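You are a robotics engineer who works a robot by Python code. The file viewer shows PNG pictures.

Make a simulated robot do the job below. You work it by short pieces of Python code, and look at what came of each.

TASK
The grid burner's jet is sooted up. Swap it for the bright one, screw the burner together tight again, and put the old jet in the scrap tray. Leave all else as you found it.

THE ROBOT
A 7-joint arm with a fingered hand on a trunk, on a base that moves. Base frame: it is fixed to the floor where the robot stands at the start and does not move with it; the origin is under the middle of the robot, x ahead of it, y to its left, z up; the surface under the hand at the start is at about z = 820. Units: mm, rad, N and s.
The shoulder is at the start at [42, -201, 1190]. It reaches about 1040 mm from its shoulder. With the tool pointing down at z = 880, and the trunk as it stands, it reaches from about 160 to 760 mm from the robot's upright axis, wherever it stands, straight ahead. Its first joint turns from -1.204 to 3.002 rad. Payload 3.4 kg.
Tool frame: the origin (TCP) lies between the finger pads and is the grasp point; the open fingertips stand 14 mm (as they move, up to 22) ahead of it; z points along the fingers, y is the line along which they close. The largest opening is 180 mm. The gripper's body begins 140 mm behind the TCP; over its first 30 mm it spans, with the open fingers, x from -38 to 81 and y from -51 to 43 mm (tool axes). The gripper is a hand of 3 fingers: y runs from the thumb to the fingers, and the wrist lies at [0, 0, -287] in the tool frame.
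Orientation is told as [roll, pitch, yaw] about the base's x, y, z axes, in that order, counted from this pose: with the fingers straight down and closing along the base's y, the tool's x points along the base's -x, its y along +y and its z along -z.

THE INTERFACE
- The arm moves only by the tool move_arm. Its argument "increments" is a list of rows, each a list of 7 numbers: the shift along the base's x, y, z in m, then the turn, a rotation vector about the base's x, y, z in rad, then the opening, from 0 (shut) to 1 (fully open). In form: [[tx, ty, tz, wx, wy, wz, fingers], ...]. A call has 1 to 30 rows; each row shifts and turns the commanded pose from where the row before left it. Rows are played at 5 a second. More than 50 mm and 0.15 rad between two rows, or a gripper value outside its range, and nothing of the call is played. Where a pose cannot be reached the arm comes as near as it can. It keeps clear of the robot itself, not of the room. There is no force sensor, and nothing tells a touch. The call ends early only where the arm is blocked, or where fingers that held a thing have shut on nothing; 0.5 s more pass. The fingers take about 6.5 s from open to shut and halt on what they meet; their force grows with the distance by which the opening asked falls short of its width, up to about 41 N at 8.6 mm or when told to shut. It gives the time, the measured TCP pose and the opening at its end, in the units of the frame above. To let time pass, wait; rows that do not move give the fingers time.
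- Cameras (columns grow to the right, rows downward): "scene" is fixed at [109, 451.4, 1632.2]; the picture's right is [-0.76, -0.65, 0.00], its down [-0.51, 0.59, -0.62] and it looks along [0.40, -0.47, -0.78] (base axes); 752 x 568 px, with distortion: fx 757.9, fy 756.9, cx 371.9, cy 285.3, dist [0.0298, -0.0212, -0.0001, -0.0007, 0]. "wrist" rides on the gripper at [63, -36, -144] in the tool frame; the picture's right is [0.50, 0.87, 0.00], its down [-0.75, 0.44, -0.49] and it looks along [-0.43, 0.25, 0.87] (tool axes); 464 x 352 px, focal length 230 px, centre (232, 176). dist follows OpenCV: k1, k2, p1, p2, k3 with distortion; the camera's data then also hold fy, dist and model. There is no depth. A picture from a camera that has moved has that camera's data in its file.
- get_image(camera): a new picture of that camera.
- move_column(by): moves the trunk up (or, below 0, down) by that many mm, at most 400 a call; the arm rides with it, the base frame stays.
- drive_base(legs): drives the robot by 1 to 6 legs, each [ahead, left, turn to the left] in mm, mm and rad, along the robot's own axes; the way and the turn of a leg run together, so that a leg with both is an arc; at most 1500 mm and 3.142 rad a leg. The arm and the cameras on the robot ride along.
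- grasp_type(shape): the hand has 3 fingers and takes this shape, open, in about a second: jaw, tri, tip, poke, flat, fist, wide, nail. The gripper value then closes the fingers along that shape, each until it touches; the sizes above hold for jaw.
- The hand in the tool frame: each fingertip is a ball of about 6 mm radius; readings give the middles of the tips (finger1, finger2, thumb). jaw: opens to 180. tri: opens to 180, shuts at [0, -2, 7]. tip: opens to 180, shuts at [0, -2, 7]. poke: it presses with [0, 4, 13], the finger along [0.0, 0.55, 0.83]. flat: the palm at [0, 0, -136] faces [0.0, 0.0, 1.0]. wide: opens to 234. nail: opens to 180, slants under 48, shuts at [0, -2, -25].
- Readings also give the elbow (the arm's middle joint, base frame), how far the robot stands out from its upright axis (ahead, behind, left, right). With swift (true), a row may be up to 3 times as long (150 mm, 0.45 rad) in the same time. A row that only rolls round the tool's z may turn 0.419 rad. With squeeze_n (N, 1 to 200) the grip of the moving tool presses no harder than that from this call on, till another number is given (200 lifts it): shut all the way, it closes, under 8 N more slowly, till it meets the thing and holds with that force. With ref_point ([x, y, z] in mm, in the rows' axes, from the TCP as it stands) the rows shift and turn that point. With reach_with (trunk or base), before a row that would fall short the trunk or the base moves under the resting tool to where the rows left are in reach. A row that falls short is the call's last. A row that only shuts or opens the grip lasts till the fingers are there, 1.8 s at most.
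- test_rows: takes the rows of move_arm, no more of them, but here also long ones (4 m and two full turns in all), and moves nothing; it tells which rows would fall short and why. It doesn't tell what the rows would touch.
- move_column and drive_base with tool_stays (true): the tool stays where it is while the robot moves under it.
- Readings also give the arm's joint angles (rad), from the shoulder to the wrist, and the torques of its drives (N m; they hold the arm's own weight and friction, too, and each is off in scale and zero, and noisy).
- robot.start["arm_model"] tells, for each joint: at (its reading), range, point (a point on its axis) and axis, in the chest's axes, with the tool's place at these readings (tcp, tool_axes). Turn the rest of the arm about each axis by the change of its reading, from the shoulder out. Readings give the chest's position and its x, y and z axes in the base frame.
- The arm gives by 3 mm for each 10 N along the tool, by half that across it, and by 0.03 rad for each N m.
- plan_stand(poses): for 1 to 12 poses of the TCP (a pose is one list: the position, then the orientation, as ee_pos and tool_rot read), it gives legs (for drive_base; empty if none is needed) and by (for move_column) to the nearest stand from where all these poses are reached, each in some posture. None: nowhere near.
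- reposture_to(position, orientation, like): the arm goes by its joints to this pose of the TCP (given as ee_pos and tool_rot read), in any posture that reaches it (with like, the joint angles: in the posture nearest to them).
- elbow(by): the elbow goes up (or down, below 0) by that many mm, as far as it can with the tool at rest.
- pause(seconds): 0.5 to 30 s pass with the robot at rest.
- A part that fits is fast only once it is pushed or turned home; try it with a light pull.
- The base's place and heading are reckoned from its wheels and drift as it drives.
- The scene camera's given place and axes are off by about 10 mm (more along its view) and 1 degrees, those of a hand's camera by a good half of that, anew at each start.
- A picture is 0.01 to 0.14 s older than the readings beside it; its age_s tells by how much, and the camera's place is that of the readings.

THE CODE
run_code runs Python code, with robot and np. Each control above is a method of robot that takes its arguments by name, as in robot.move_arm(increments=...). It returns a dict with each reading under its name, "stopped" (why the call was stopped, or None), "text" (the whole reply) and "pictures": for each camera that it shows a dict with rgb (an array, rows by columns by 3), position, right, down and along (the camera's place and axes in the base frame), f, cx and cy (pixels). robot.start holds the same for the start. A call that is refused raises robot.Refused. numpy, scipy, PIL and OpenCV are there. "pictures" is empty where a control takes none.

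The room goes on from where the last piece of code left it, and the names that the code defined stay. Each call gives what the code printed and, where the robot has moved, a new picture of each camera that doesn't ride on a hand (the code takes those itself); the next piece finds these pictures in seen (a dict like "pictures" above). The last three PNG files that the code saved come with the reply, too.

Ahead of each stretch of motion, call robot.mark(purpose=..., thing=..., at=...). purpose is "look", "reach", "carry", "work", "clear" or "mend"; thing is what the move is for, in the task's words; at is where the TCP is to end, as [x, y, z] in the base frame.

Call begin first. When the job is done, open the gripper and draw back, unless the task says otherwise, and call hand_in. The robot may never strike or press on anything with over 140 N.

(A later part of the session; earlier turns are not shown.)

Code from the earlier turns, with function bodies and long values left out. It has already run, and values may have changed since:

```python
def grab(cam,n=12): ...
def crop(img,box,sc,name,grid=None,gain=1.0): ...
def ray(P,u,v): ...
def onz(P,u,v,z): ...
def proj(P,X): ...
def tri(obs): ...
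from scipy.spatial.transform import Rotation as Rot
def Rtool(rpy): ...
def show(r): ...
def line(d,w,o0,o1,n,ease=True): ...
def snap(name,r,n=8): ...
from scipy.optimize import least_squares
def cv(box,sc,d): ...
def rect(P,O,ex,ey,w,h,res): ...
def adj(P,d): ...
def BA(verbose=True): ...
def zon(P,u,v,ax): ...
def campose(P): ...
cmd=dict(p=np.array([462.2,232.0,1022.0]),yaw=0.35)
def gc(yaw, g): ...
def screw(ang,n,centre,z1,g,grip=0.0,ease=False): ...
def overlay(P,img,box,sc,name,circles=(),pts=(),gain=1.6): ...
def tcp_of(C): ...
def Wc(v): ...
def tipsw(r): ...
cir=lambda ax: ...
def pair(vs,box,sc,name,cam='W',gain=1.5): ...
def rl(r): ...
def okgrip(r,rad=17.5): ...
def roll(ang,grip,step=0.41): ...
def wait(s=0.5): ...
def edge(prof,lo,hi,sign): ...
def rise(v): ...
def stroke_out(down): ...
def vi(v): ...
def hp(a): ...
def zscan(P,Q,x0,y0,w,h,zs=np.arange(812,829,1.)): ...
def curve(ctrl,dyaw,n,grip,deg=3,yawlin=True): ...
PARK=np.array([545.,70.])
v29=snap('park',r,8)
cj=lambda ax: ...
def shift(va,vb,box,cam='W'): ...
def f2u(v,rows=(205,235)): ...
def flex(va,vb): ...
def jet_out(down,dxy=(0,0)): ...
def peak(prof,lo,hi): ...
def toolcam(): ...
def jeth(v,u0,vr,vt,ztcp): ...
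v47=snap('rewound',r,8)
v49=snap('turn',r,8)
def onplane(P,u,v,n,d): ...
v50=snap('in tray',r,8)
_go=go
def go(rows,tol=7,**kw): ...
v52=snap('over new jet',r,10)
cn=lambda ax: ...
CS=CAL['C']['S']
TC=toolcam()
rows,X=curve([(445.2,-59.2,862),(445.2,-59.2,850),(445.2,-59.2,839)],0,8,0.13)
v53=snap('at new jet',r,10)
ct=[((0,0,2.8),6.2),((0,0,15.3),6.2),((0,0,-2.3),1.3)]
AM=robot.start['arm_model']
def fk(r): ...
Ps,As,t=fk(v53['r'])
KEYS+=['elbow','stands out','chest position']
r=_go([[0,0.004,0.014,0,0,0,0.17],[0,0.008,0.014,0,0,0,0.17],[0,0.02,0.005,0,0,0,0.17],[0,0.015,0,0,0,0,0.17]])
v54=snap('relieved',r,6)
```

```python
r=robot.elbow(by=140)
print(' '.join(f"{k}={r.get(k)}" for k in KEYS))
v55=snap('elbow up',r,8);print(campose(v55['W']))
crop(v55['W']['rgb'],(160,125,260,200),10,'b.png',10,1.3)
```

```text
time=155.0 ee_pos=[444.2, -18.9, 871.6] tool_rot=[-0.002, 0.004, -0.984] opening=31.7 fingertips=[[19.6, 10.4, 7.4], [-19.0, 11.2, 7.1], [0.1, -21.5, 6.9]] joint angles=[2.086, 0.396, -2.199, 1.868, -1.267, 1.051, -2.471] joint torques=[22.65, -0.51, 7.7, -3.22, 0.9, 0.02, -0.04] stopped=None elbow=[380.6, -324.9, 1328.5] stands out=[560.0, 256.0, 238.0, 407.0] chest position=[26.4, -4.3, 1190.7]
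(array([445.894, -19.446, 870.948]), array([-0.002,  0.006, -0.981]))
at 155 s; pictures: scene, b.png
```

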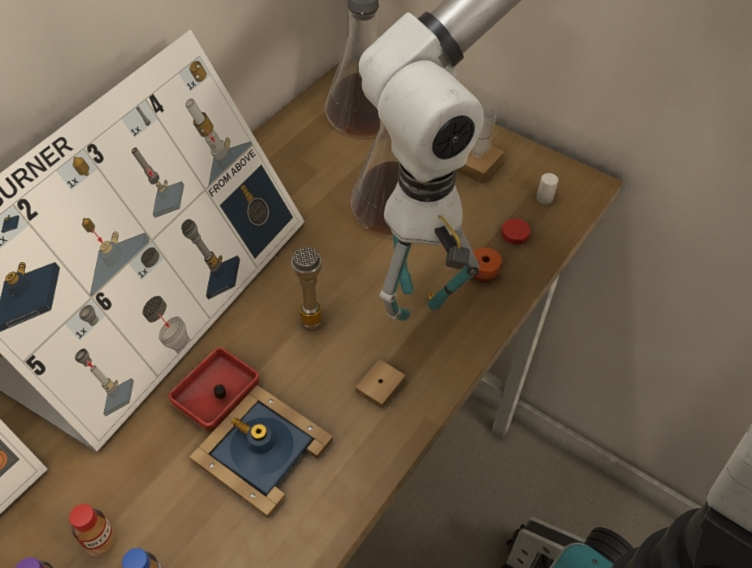

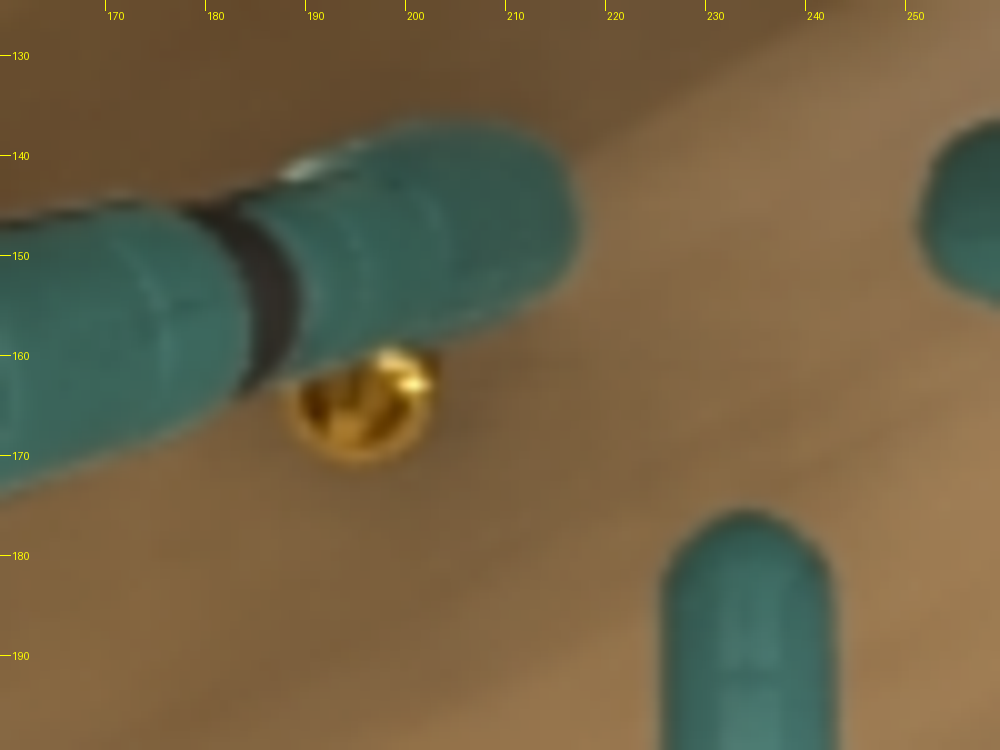

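```python
cmd['p']=np.array([444.9,-19.0,871.4])
X=onz(TC,195.3,164.2,871.3-835.7);print(cmd['p']+Rtool(r['tool_rot'])@X)
robot.mark(purpose='reach',thing='bright jet',at=[445.2,-59.4,838.5])
rows,X=curve([(445.2,-50,871),(445.2,-59.4,868),(445.2,-59.4,858)],0,6,0.15)
r=go(rows)
v56=snap('over jet',r,6)
assert r['stands out'][3]<452
r=go(line([0,0,-19.5],[0,0,0],None,0.135,5))
v57=snap('at new jet',r,10);print(campose(v57['W']))
ct=[((0,0,2.8),6.7),((0,0,15.3),6.7),((0,0,-2.3),1.3)]
overlay(TC,v57['W']['rgb'],(205,130,265,190),12,'a.png',ct,gain=1.5)
overlay(CS,v57['S']['rgb'],(398,260,468,330),12,'c.png',[],tipsw(r))
```

```text
[445.196 -59.425 835.709]
cmd [445.2 -59.4 858. ] 5.3 | time=157.0 ee_pos=[445.6, -58.1, 857.2] tool_rot=[-0.002, 0.004, -0.984] opening=26.3 fingertips=[[17.6, 9.3, 8.3], [-17.2, 10.0, 7.1], [-0.6, -19.8, 6.7]] joint angles=[2.042, 0.511, -2.189, 1.908, -1.351, 1.082, -2.498] joint torques=[21.63, -1.89, 8.14, -2.96, 0.76, 0.08, 0.04] stopped=None elbow=[370.6, -364.5, 1308.4] stands out=[560.0, 256.0, 238.0, 451.0] chest position=[25.9, -4.5, 1190.3]
cmd [445.2 -59.4 838.5] 5.3 | time=158.4 ee_pos=[445.8, -57.7, 839.2] tool_rot=[-0.002, 0.004, -0.984] opening=24.6 fingertips=[[16.3, 9.2, 8.4], [-16.2, 9.5, 6.7], [0.4, -18.8, 7.7]] joint angles=[2.007, 0.499, -2.199, 1.895, -1.382, 1.058, -2.485] joint torques=[21.53, -1.62, 7.46, -2.03, 0.72, -0.02, 0.1] stopped=None elbow=[374.2, -365.6, 1297.0] stands out=[561.0, 256.0, 238.0, 447.0] chest position=[25.9, -4.4, 1190.3]
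(array([446.002, -59.37 , 837.416]), array([-0.003,  0.008, -0.982]))
at 158 s; pictures: scene, a.png, c.png
```

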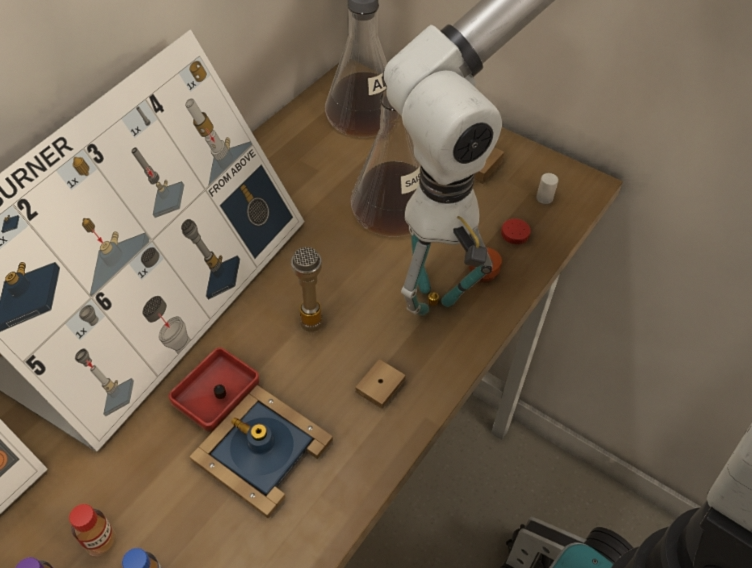

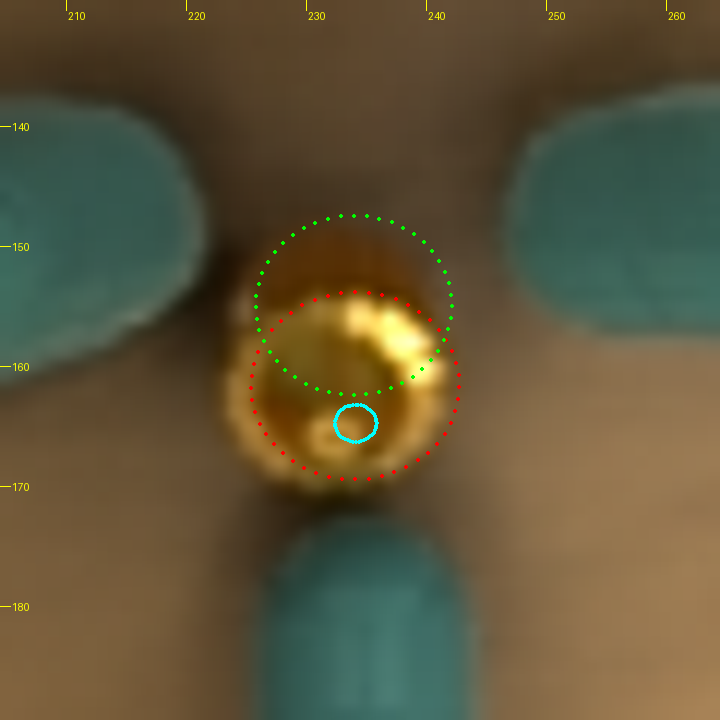

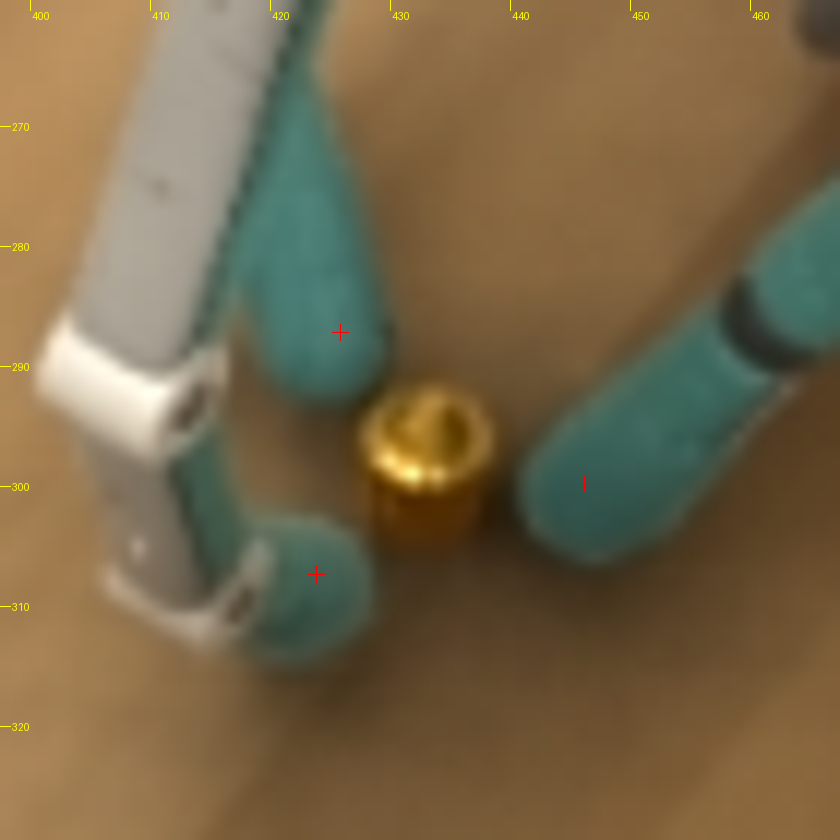

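```python
r=go(line([-0.8,-1.6,0],[0,0,0],None,0.11,2,ease=False)+[[0,0,0,0,0,0,0.11]])
v58=snap('at new jet',r,10)
overlay(TC,v58['W']['rgb'],(205,130,265,190),12,'a.png',ct,gain=1.5)
def goldc(v):
    I=v['W']['rgb'];g=((I[...,0]-I[...,2]))[160:165].mean(0)
    return (edge(g,219,229,1)+edge(g,238,248,-1))/2
print(goldc(v57),goldc(v58))
if abs(goldc(v58)-234.5)<1.3:
    r=go([[0,0,0,0,0,0,0.0]],squeeze_n=4);print(rl(r))
    v59=snap('new jet gripped',r,10)
    overlay(TC,v59['W']['rgb'],(205,130,265,190),12,'b.png',ct,gain=1.5)
    overlay(CS,v59['S']['rgb'],(398,260,468,330),12,'c.png',[],tipsw(r))
```

```text
cmd [444.4 -61.  838.5] 5.3 | time=159.6 ee_pos=[445.6, -59.5, 839.2] tool_rot=[-0.002, 0.004, -0.984] opening=19.9 fingertips=[[14.4, 7.4, 8.8], [-13.0, 7.3, 7.0], [0.3, -16.1, 7.1]] joint angles=[2.009, 0.504, -2.201, 1.901, -1.384, 1.058, -2.485] joint torques=[22.48, -1.22, 7.93, -2.82, 0.82, 0.09, 0.01] stopped=None elbow=[373.0, -364.9, 1296.5] stands out=[560.0, 256.0, 238.0, 449.0] chest position=[25.9, -4.4, 1190.3]
232.33000000000197 234.5400000000031
cmd [444.4 -61.  838.5] 5.3 | time=161.0 ee_pos=[445.6, -59.6, 839.1] tool_rot=[-0.002, 0.004, -0.984] opening=10.5 fingertips=[[8.6, 5.2, 6.4], [-10.1, 6.7, 7.5], [-0.2, -10.6, 6.8]] joint angles=[2.009, 0.504, -2.201, 1.901, -1.384, 1.058, -2.485] joint torques=[21.78, -1.64, 7.59, -2.83, 0.82, 0.13, 0.03] stopped=None elbow=[373.0, -364.9, 1296.5] stands out=[560.0, 256.0, 238.0, 449.0] chest position=[25.9, -4.4, 1190.3]
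('radial', array([10.048, 12.097, 10.6  ]), 'lateral', array([ 0.203, -0.752, -0.2  ]), 'z', array([6.4, 7.5, 6.8]))
at 161 s; pictures: scene, a.png, b.png, c.png
```

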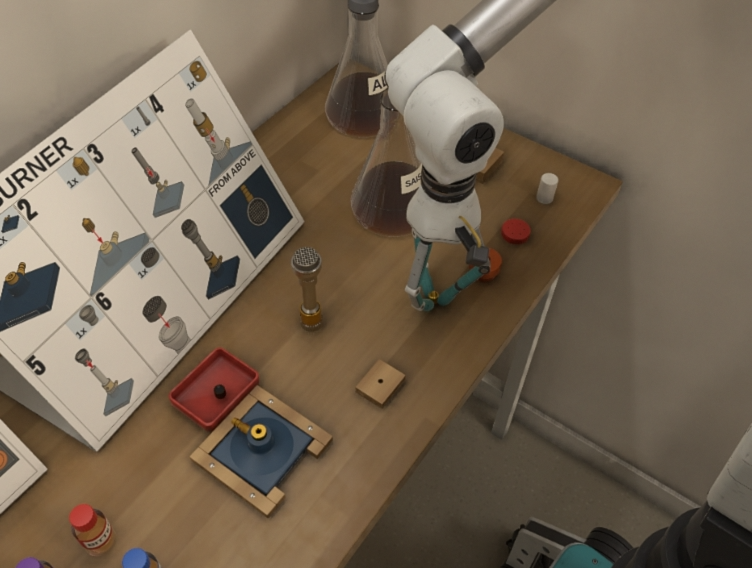

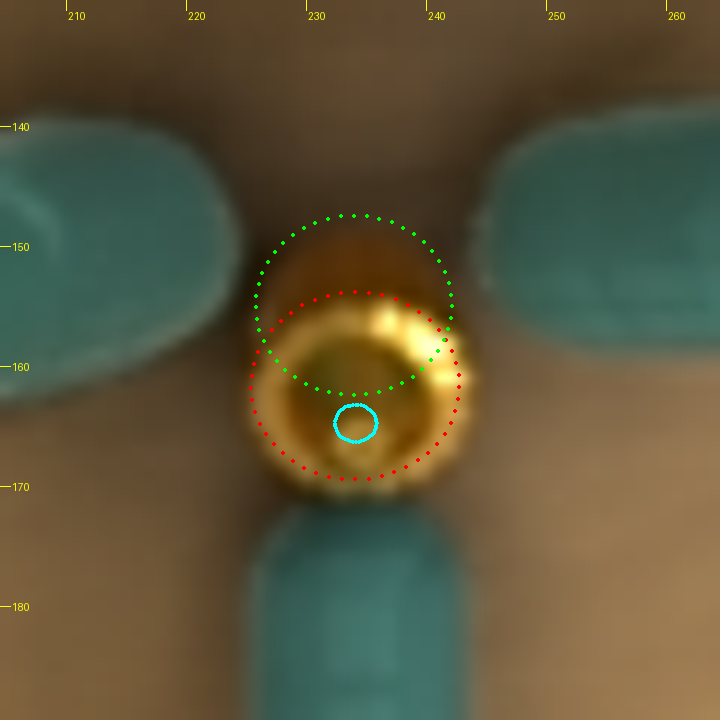

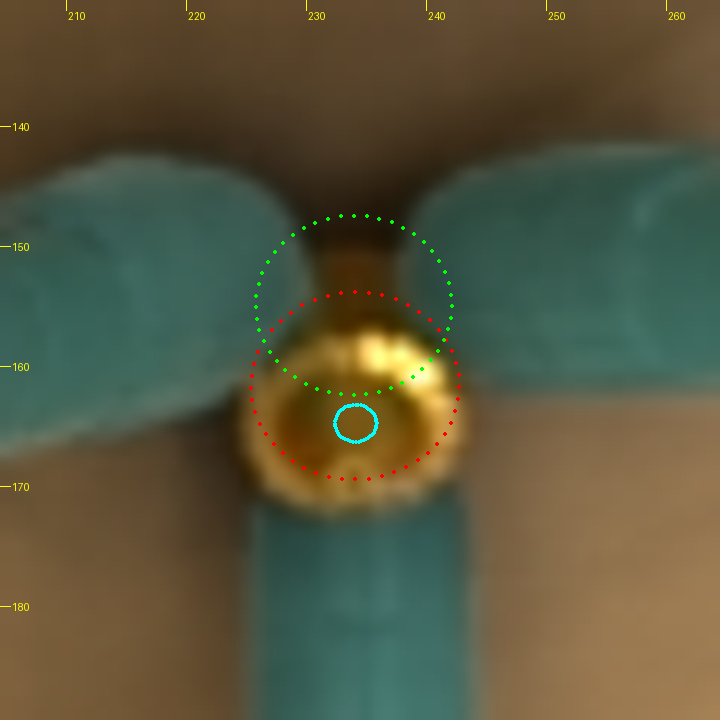

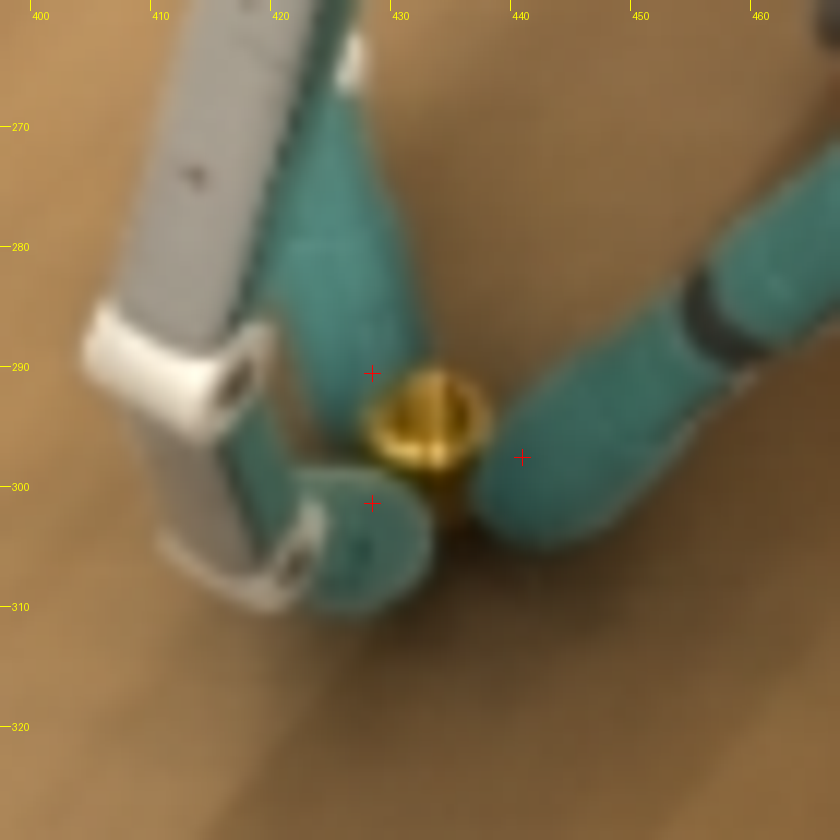

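```python
pair([v58,v59],(219,142,250,178),22,'a.png',gain=2.0)
pair([v58,v59],(420,283,447,312),25,'c.png','S',gain=1.8)
for v in (v58,v59):
    I=v['W']['rgb'];print(np.round(I[144:176,233:236,0].mean(1)).astype(int))
print(shift(v58,v59,(300,20,400,90)))
```

```text
[ 48  44  44  43  46  51  55  57  58  57  58  81 107 107  78  70  70  69
  69  67  71  99 110 104  96  80  75  42  26  26  28  30]
[ 38  33  29  25  25  24  31  44  46  46  46  46  45  62 114 134 117  82
  76  78  79  79  80  85 102 102 101  93  62  43  36  35]
(array([ 0.   , -0.125]), 1.0)
at 161 s; pictures: a.png, c.png
```

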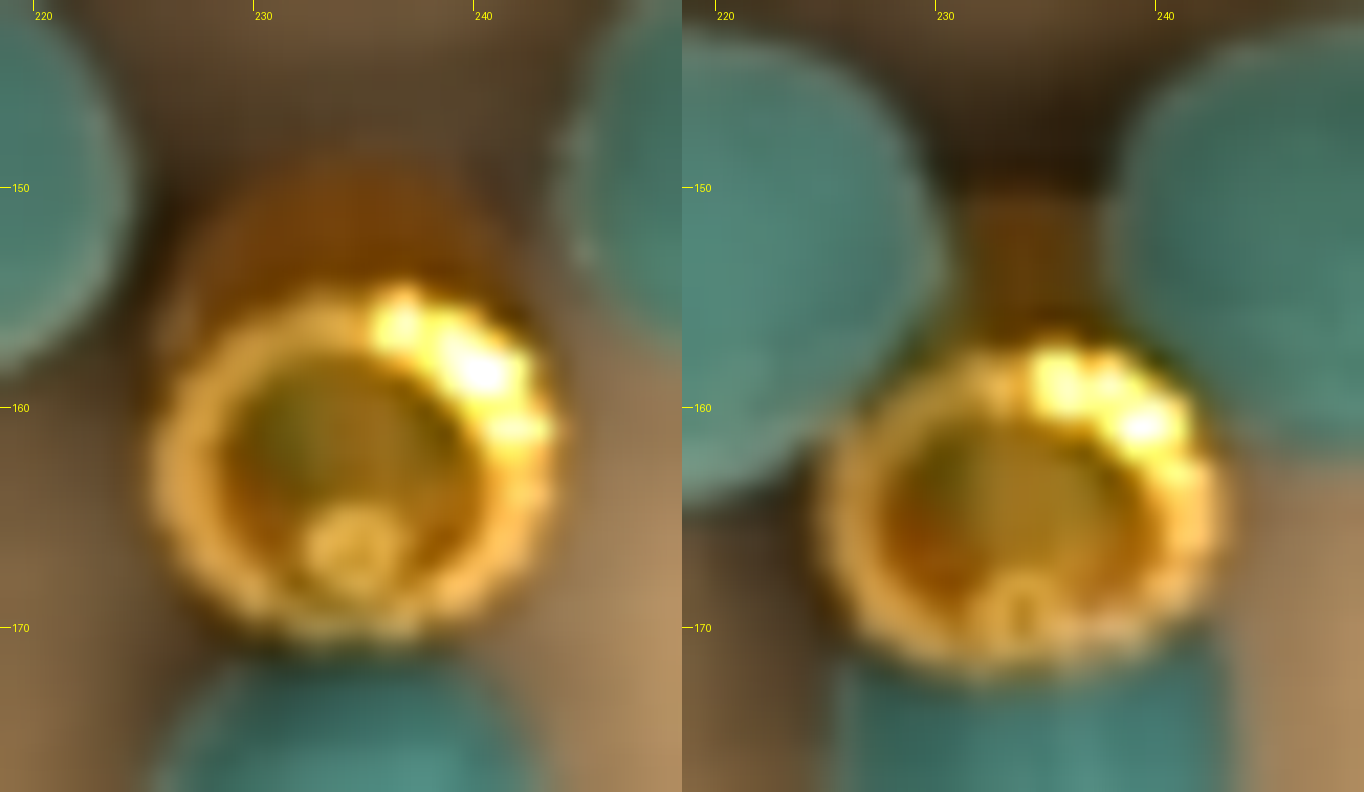

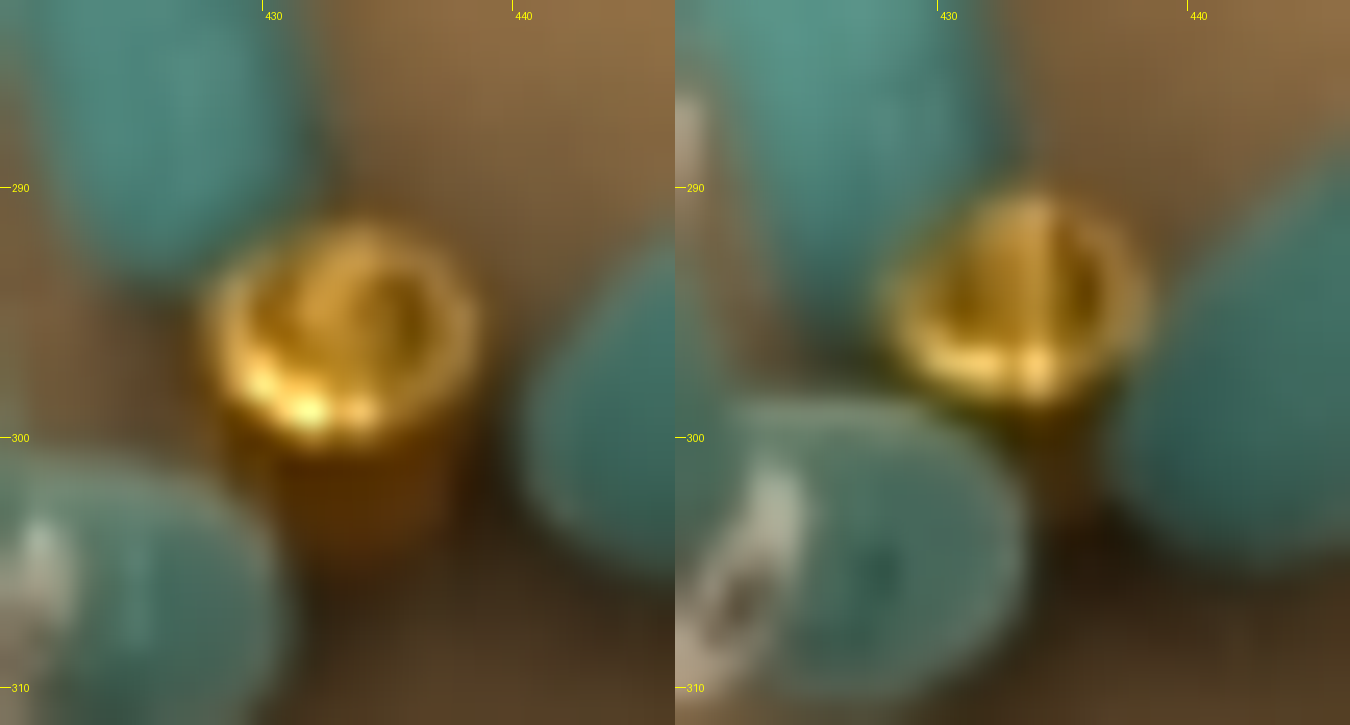

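```python
cmd['p']=np.array([445.0,-60.2,838.7])
HOLE=onz(CS,235+422/18-.5,410+381/18-.5,867);print(HOLE)
robot.mark(purpose='carry',thing='bright jet',at=[461.3,236.6,897])
rows,X=curve([(445,-58,860),(440,-35,895),(425,80,905),(450,200,908),(461.3,236.6,906),(461.3,236.6,897)],0.25,20,0.0)
print(np.min(np.linalg.norm(X[:,:2]-PARK,axis=1)))
r=go(rows);print(rl(r))
v60=snap('over socket',r,12);print(campose(v60['W']))
pair([v59,v60],(212,122,257,178),15,'a.png',gain=2.0)
crop(v60['S']['rgb'],(230,395,285,455),16,'c.png',10,1.8)
print(np.round(v60['W']['rgb'][134:176,233:236,0].mean(1)).astype(int))
```

```text
[461.1   236.749 867.   ]
113.68550557555183
cmd [461.3 236.6 897. ] 5.55 | time=165.7 ee_pos=[461.8, 237.8, 895.2] tool_rot=[0.002, -0.001, -0.734] opening=10.9 fingertips=[[8.6, 5.2, 6.4], [-10.1, 6.7, 7.5], [-0.2, -10.6, 6.8]] joint angles=[1.902, -0.187, -1.976, 1.241, -1.161, 1.244, -2.674] joint torques=[23.83, 3.31, 8.03, -4.49, 0.9, 0.06, 0.08] stopped=None elbow=[401.5, -100.6, 1285.0] stands out=[572.0, 256.0, 300.0, 271.0] chest position=[23.3, -0.5, 1200.6]
('radial', array([10.048, 12.097, 10.6  ]), 'lateral', array([ 0.203, -0.752, -0.2  ]), 'z', array([6.4, 7.5, 6.8]))
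(array([459.232, 237.8  , 896.105]), array([ 0.001,  0.001, -0.733]))
[ 39  38  39  38  25  21  52  99  63  48  49  48  37  19   7  10  19  35
  38  38  39  39  38  70 144 174 155 108 102 107 110 113 115 116 126 126
 118 108  69  65  61  59]
at 166 s; pictures: scene, a.png, c.png
```

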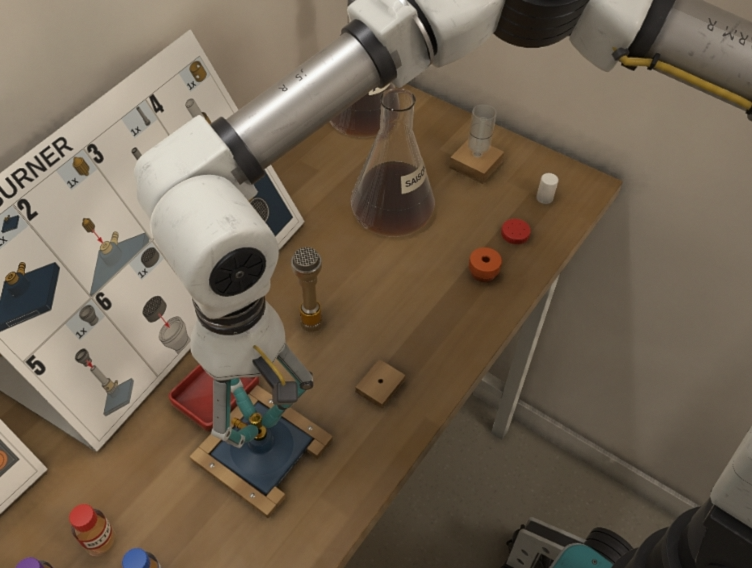

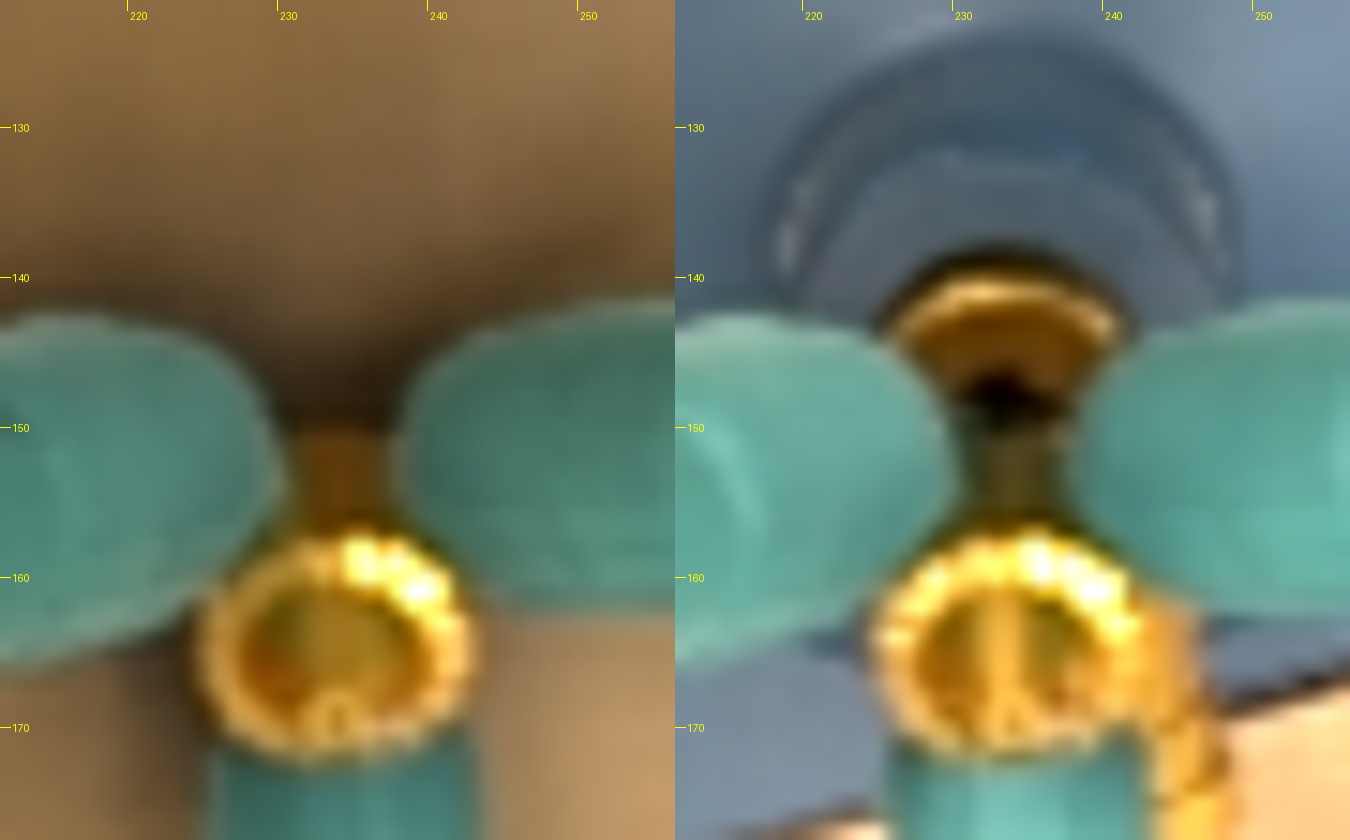

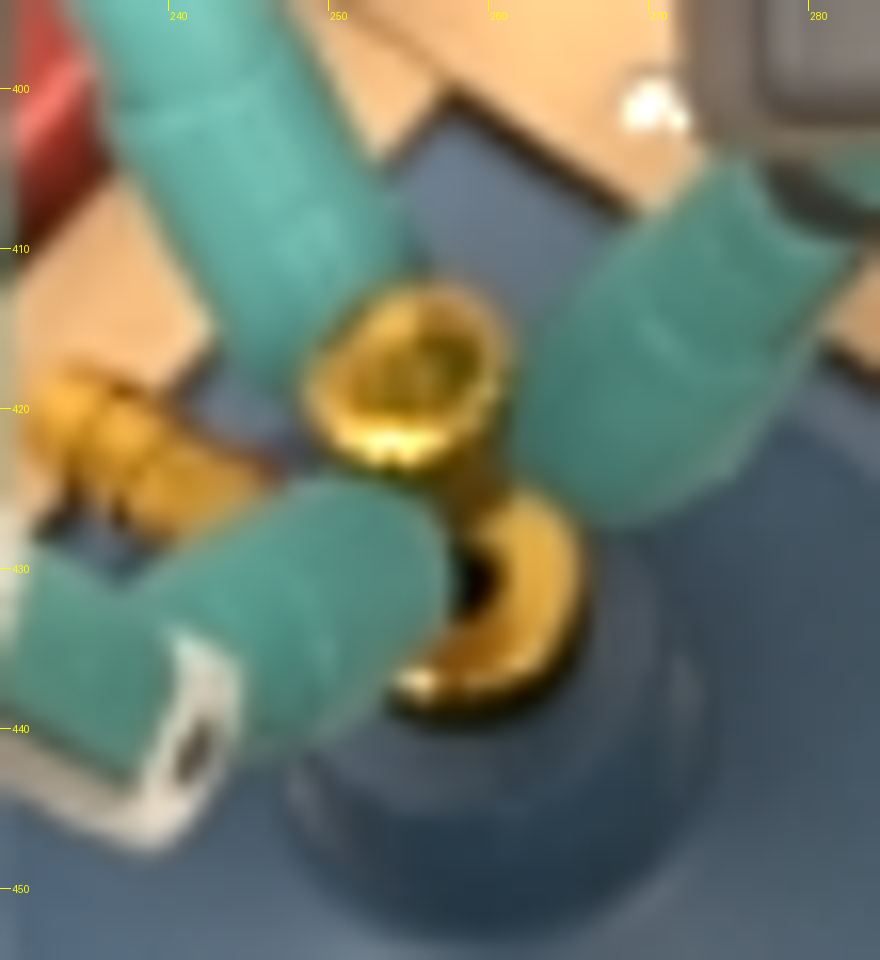

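```python
e2=np.array([-0.866,0.5,0]);eu=np.array([0.5,0.866,0]);up=np.array([0,0,-1.])
def jetfeat(s,z,t,R,L,h,w=0):
    a=up*np.cos(t)+e2*np.sin(t);b=e2*np.cos(t)-up*np.sin(t);c=s*e2+w*eu+np.array([0,0,z])
    return proj(TC,[c-L*a-R*b,c-R*b,c+R*b,c+h*a]),c,a
def feats(v):
    c=v['W']['rgb'][:,232:236].mean(1);g=c[:,0]-c[:,2]
    return np.array([edge(g,146,152.5,1),edge(g,153.5,159,1),edge(g,169,175,-1)])
print(feats(v58),feats(v59),feats(v60),feats(v57))
t58=float(Rtool(v58['r']['tool_rot']).T@np.array([0,0,1.])@e2);print(t58)
o58=np.r_[feats(v58),166.5];o60=np.r_[(feats(v59)+feats(v60))/2,169.4]
s=least_squares(lambda x:jetfeat(x[0],3.0,t58,*x[1:])[0][:,1]-o58,[0,6.7,12,5]);print(s.x);GEO=s.x[1:]
s2=least_squares(lambda x:np.r_[(jetfeat(*x,*GEO)[0][:,1]-o60)/0.2,(x[1]-2.7)/0.7],[1,2.7,0.1]);print(s2.x,s2.fun)
_,c,a=jetfeat(*s2.x,*GEO);w=(233.7-proj(TC,c)[0])*0.77
_,JC,JA=jetfeat(*s2.x,*GEO,w);STEM=JC-16*JA;print(JC,JA,STEM)
def socket(v,ztcp,R=None):
    # centre of the spigot top in the tool frame from its bright near rim
    R=Rtool(v['r']['tool_rot']) if R is None else R
    I=v['W']['rgb'];n=R.T@np.array([0,0,1.]);pts=[]
    g=proj(TC,R.T@(np.array([*HOLE[:2],867])-np.r_[v['r']['ee_pos'][:2],ztcp])-7.9*e2)
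    for u in range(int(g[0])-5,int(g[0])+7):
        vv=peak(I[:,u,0]-I[:,u,2],g[1]-3.5,g[1]+3.5+0.03*(u-g[0])**2);pts.append(R@onplane(TC,u,vv,n,867-ztcp))
    pts=np.array(pts);s=least_squares(lambda x:np.linalg.norm(pts[:,:2]-x,axis=1)-7.9,(pts.mean(0)+7*R@e2)[:2],loss='soft_l1',f_scale=0.2)
    return s.x,np.round(s.fun,1)
print(socket(v60,895.8),socket(v49,889.2),socket(v47,884.6))
for v,z in ((v49,889.2),(v47,884.6)): print(Rtool(v['r']['tool_rot'])@onz(TC,234.6,165.6,z-(891 if v is v49 else 886.6)))
```

```text
[149.08 154.78 170.74] [150.3  157.38 172.16] [150.32 157.28 172.04] [148.8  154.26 169.76]
-0.0044639820960235225
[ 1.058  6.881 11.152  6.118]
[2.78  2.871 0.102] [-0.581  0.152  0.729 -0.269  0.244]
[-2.561  1.124  2.871] [-0.088  0.051 -0.995] [-1.151  0.309 18.788]
(array([ 1.213, -1.119]), array([ 0.2, -0.2, -0.2, -0.1,  0.1,  0.1,  0.1,  0.1,  0.1, -0. , -0.3,
        0. ])) (array([ 0.715, -0.543]), array([ 0.8,  0.3,  0.1, -0.1, -0.2, -0.3, -0.2, -0.3, -0.1,  0.1,  0.3,
        0.6])) (array([-0.708,  0.305]), array([-0.1, -0.1, -0.1, -0. ,  0.1,  0.2,  0.2,  0.1, -0. , -0.2, -0.2,
        0. ]))
[0.974 0.282 1.796]
[-0.884  0.202  2.002]
at 166 s; pictures: none, as the robot has not moved
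```

```python
_,JC,JA=jetfeat(s2.x[0],s2.x[1],0.11,*GEO,w);STEM=JC-16*JA
cmd['R']=Rtool([0.0015,0.0,cmd['yaw']]);cmd['p']=np.array([461.0,237.6,895.8])
def rowsR(steps,ref,grip):
    # steps: list of (shift of the ref point in mm, rotation vector); ref in the tool frame
    R=cmd['R'];rows=[]
    for d,wv in steps:
        R2=Rot.from_rotvec(wv).as_matrix()@R
        rows.append([*((np.array(d)+R@ref-R2@ref)/1000).tolist(),*np.array(wv,float).tolist(),grip]);R=R2
    return rows
def goR(rows,**kw):
    for row in rows: cmd['R']=Rot.from_rotvec(row[3:6]).as_matrix()@cmd['R']
    return go(rows,**kw)
aw=cmd['R']@JA;wv=np.cross(aw,[0,0,1.]);wv=wv/np.linalg.norm(wv)*np.arccos(aw[2]);print(wv)
d=np.r_[socket(v60,895.8)[0]-(cmd['R']@STEM)[:2],-7.5];print(d)
r=goR(rowsR([(d*k,wv*k) for k in (0.15,0.25,0.3,0.2,0.1,0)],STEM,0.0));print(rl(r))
v61=snap('over socket',r,12);print(campose(v61['W']))
zt=(r['ee_pos'][2]+campose(v61['W'])[0][2]+cmd['p'][2])/3
print(socket(v61,zt),Rtool(r['tool_rot'])@STEM,Rtool(r['tool_rot'])@JA,feats(v61))
pair([v60,v61],(212,122,257,178),15,'a.png',gain=2.0)
zs=zt+(Rtool(r['tool_rot'])@JC)[2]
overlay(CS,v61['S']['rgb'],(230,395,285,455),16,'c.png',[((*HOLE[:2],zs),6.8),((*HOLE[:2],zs+6),1.3),((*HOLE[:2],867),8.6)],gain=1.8)
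```

```text
[-0.024 -0.107  0.   ]
[ 0.256 -0.626 -7.5  ]
cmd [459.265 237.422 888.075] 5.55 | time=167.0 ee_pos=[458.9, 236.4, 888.9] tool_rot=[0.049, -0.087, -0.735] opening=10.9 fingertips=[[8.6, 5.2, 6.4], [-10.1, 6.7, 7.5], [-0.2, -10.6, 6.8]] joint angles=[1.944, -0.218, -2.004, 1.302, -1.23, 1.203, -2.571] joint torques=[23.09, 3.01, 7.6, -4.45, 0.69, 0.02, 0.05] stopped=None elbow=[396.1, -88.8, 1301.1] stands out=[540.0, 256.0, 302.0, 272.0] chest position=[23.2, -0.4, 1200.6]
('radial', array([10.048, 12.097, 10.6  ]), 'lateral', array([ 0.203, -0.752, -0.2  ]), 'z', array([6.4, 7.5, 6.8]))
(array([458.302, 237.241, 887.396]), array([ 0.048, -0.087, -0.734]))
(array([ 2.682, -0.216]), array([ 0.5,  0.1, -0.1, -0.1, -0. , -0. , -0. , -0.1, -0.1, -0.1,  0.2,
        0.7])) [  2.758  -0.923 -18.578] [ 0.01  -0.001  1.   ] [152.48 157.2  172.06]
at 167 s; pictures: scene, a.png, c.png
```

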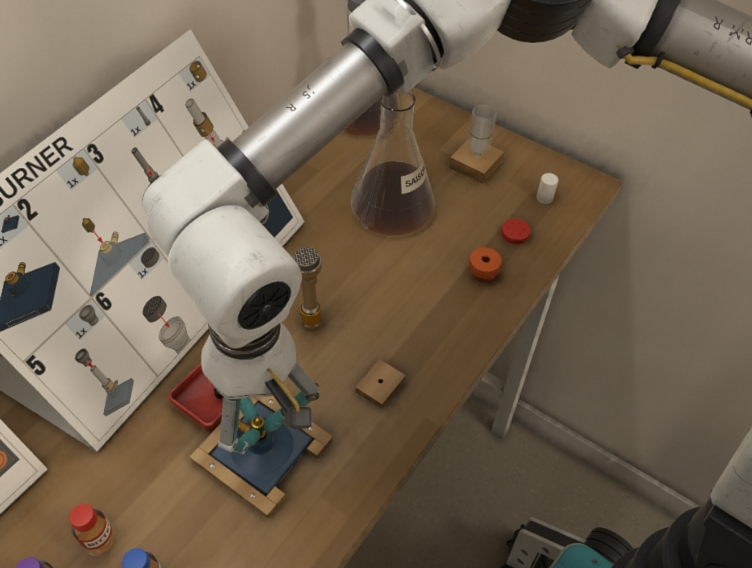

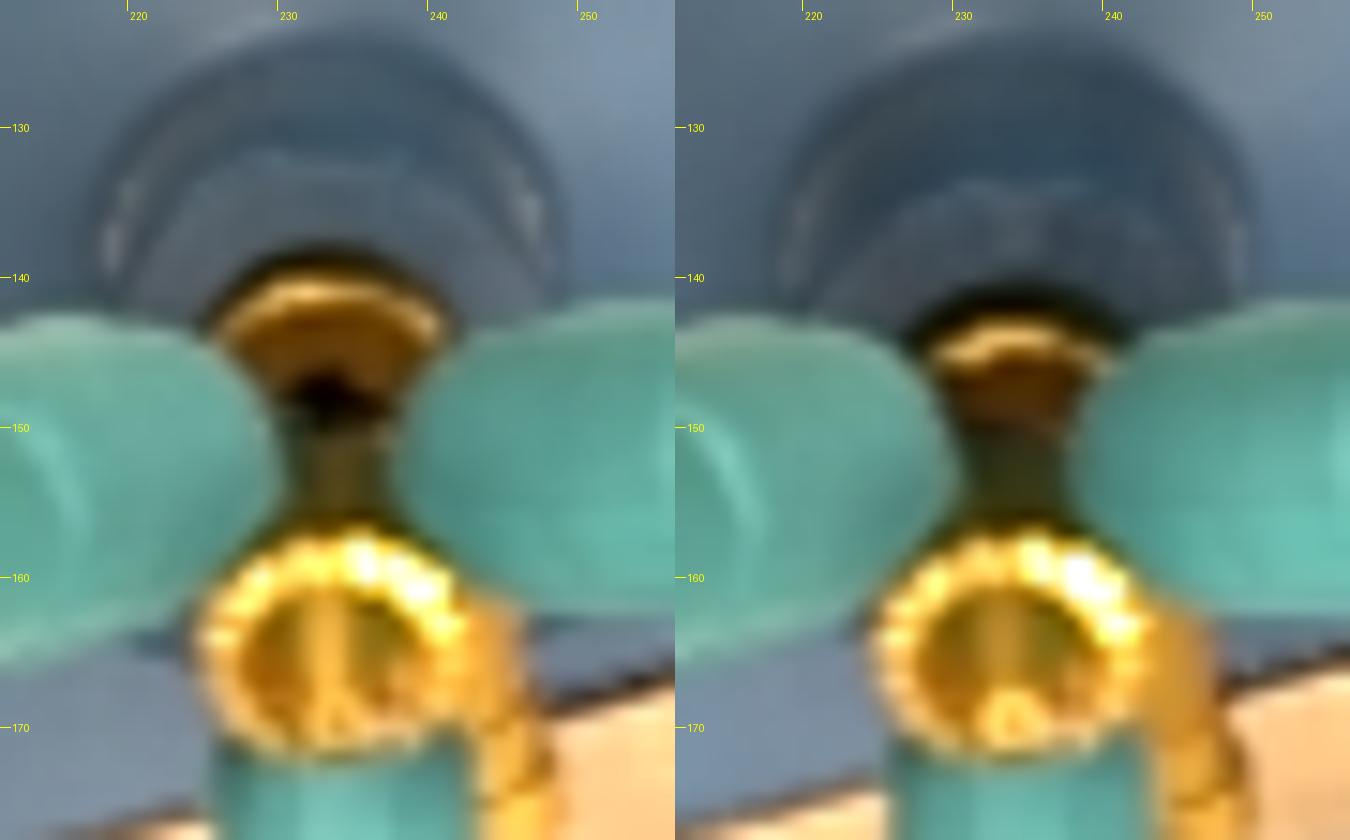

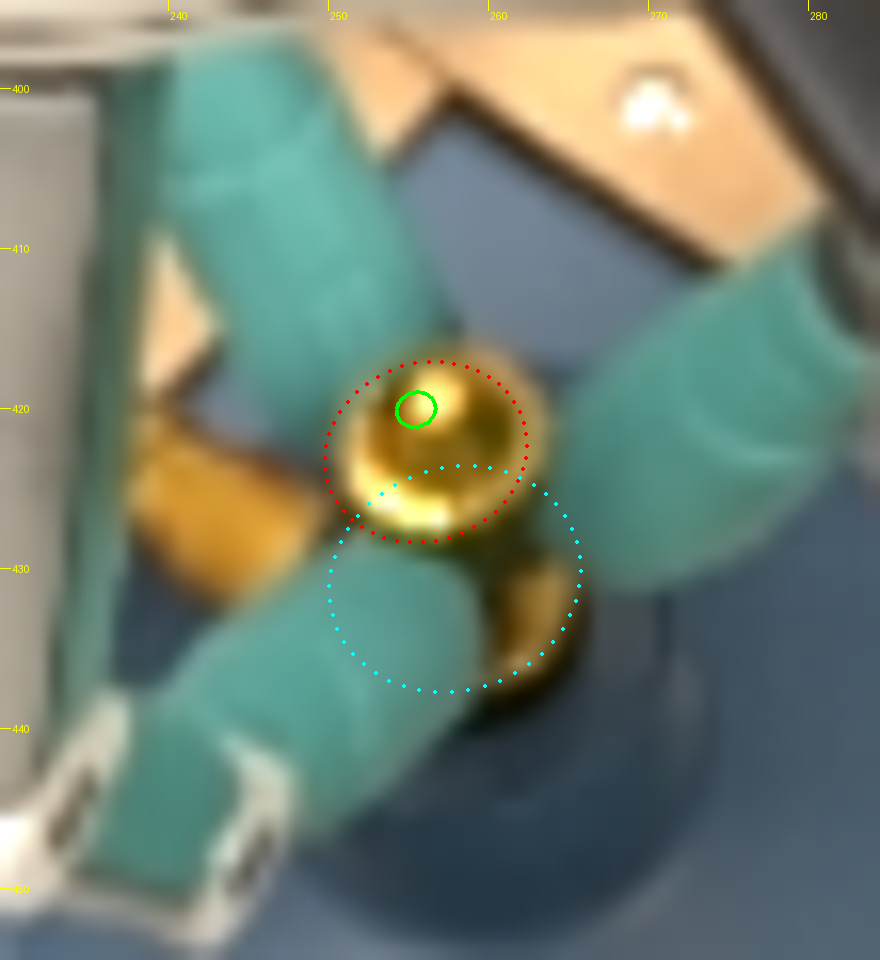

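```python
z0=np.zeros(3)
r=goR(rowsR([((0.1,0.9,-0.5),z0),((0,0,-0.5),z0),((0,0,-1),z0),((0,0,-1),z0),((0,0,-1),z0),((0,0,-0.8),z0),((0,0,0),z0),((0,0,0),z0)],STEM,0.0));print(rl(r))
v62=snap('in socket',r,12);print(campose(v62['W']))
def report(v,prev):
    r=v['r'];zt=(r['ee_pos'][2]+campose(v['W'])[0][2])/2
    print('z',zt,'socket',socket(v,zt)[0],'stem',Rtool(r['tool_rot'])@STEM,Rtool(r['tool_rot'])@JA,feats(v))
    pair([prev,v],(212,122,257,178),15,'a.png',gain=2.0)
    overlay(CS,v['S']['rgb'],(230,395,285,455),16,'c.png',[((*HOLE[:2],882),6.8),((*HOLE[:2],888),1.3),((*HOLE[:2],867),8.6)],gain=1.8)
report(v62,v61)
```

```text
cmd [459.365 238.322 883.275] 5.55 | time=168.7 ee_pos=[458.3, 239.2, 884.3] tool_rot=[0.052, -0.089, -0.734] opening=11.0 fingertips=[[8.6, 5.2, 6.4], [-10.1, 6.7, 7.5], [-0.2, -10.6, 6.8]] joint angles=[1.937, -0.223, -2.007, 1.297, -1.236, 1.197, -2.569] joint torques=[21.74, 3.78, 7.6, -3.8, 0.86, 0.16, 0.13] stopped=None elbow=[394.5, -86.7, 1297.3] stands out=[540.0, 256.0, 303.0, 272.0] chest position=[23.2, -0.4, 1200.6]
('radial', array([10.048, 12.097, 10.6  ]), 'lateral', array([ 0.203, -0.752, -0.2  ]), 'z', array([6.4, 7.5, 6.8]))
(array([459.468, 238.855, 884.626]), array([ 0.048, -0.087, -0.734]))
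z 884.4628584277453 socket [ 2.668 -3.242] stem [  2.824  -0.903 -18.569] [ 0.007 -0.002  1.   ] [146.   156.82 171.8 ]
at 169 s; pictures: scene, a.png, c.png
```

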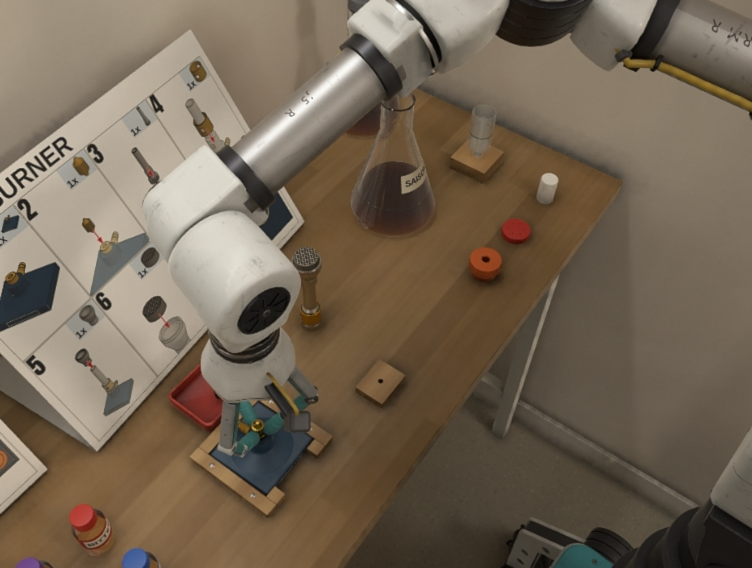

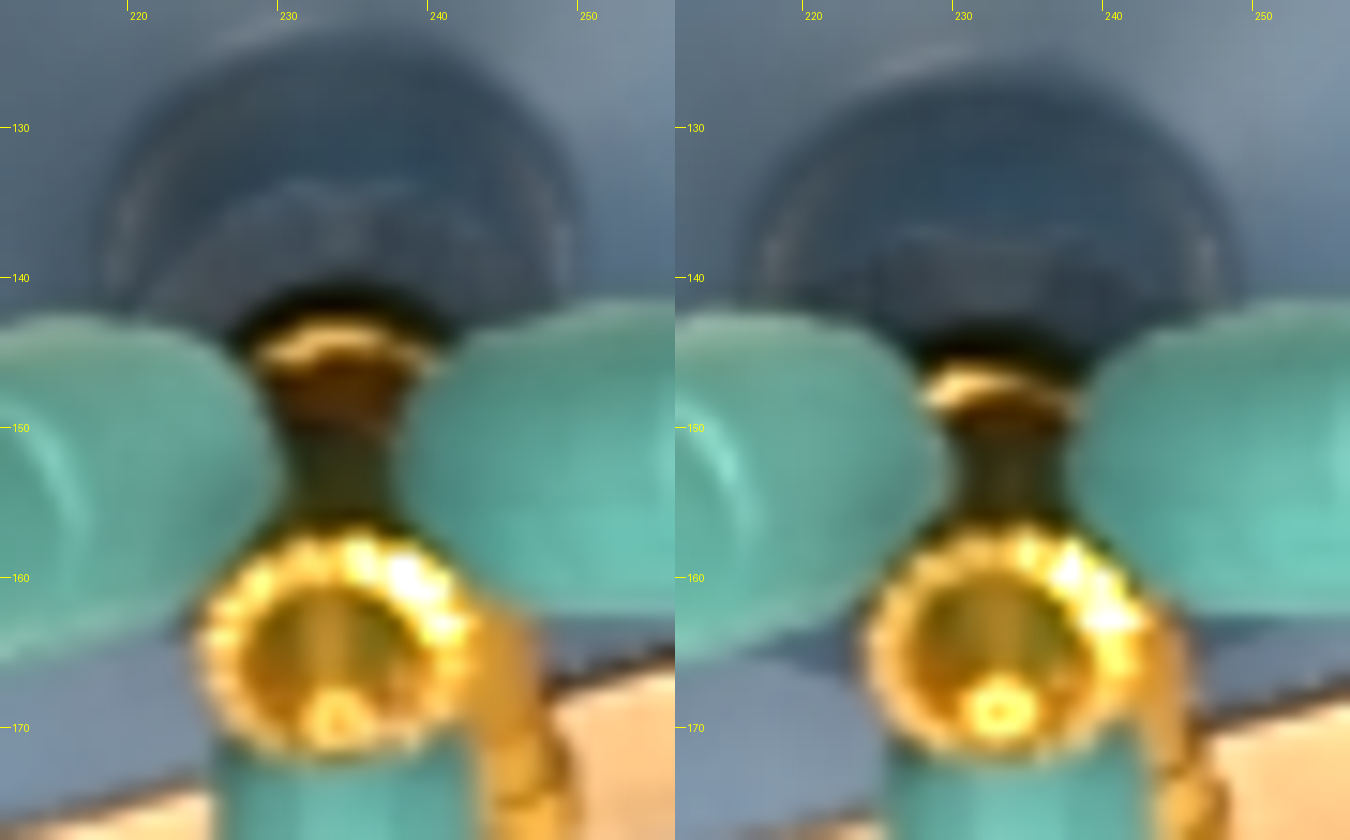

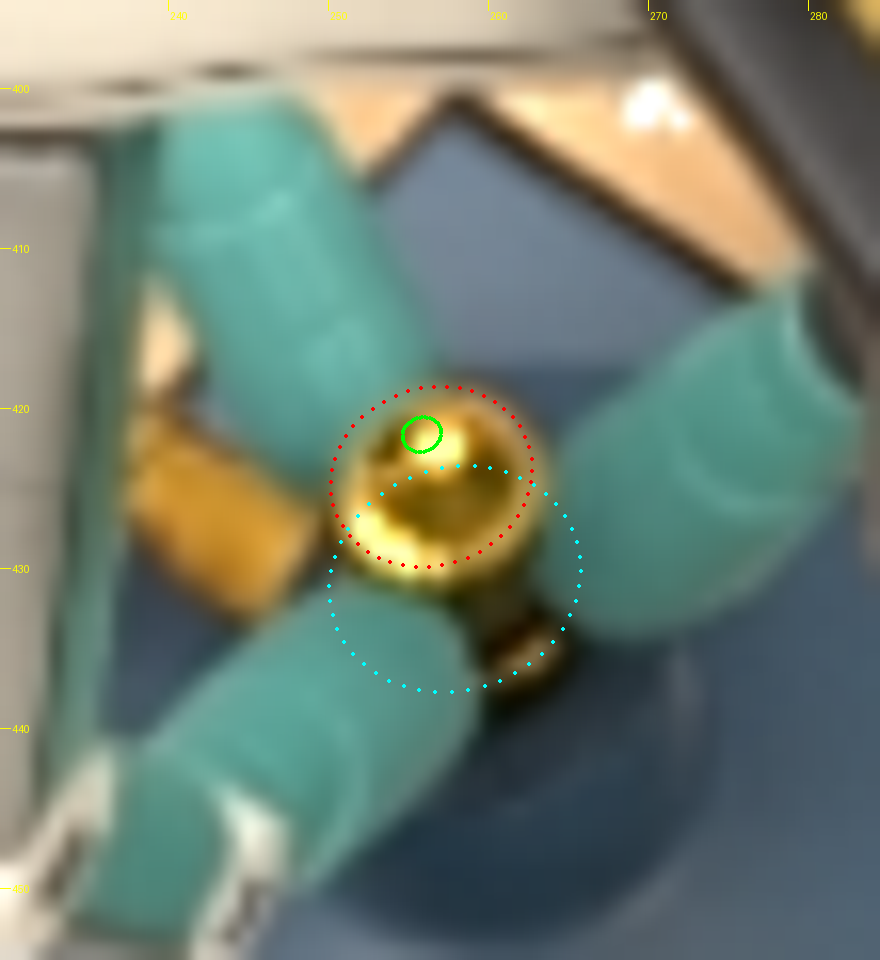

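```python
robot.mark(purpose='work',thing='bright jet',at=[461,237,883])
ew=cmd['R']@e2;ew[2]=0;uw=cmd['R']@eu;uw[2]=0
d=0.8*ew-0.3*uw
steps=[(d/2,np.array([0,0,-0.05])),(d/2,np.array([0,0,-0.1]))]+[((0,0,-0.02),np.array([0,0,-0.14]))]*11
r=goR(rowsR(steps,STEM,0.0));print(rl(r))
v63=snap('screw',r,12);print(campose(v63['W']))
report(v63,v62)
```

```text
cmd [464.313 239.736 883.055] 3.86 | time=172.0 ee_pos=[465.0, 241.2, 884.5] tool_rot=[0.053, -0.091, -2.424] opening=11.6 fingertips=[[8.6, 5.2, 6.4], [-9.8, 6.6, 5.6], [0.8, -11.8, 7.4]] joint angles=[1.906, -0.295, -2.059, 1.087, -1.054, 1.326, -1.065] joint torques=[23.0, 3.01, 6.35, -4.51, 0.58, 0.07, -0.02] stopped=None elbow=[390.8, -63.9, 1280.0] stands out=[587.0, 256.0, 353.0, 275.0] chest position=[23.5, -1.5, 1199.4]
('radial', array([10.048, 11.787, 11.8  ]), 'lateral', array([ 0.203, -0.816,  0.8  ]), 'z', array([6.4, 5.6, 7.4]))
(array([463.788, 240.14 , 884.693]), array([ 0.052, -0.091, -2.426]))
z 884.5962979134655 socket [-8.451  0.974] stem [ -1.248  -2.735 -18.563] [-0.002 -0.004  1.   ] [146.   156.74 172.4 ]
at 172 s; pictures: scene, a.png, c.png
```

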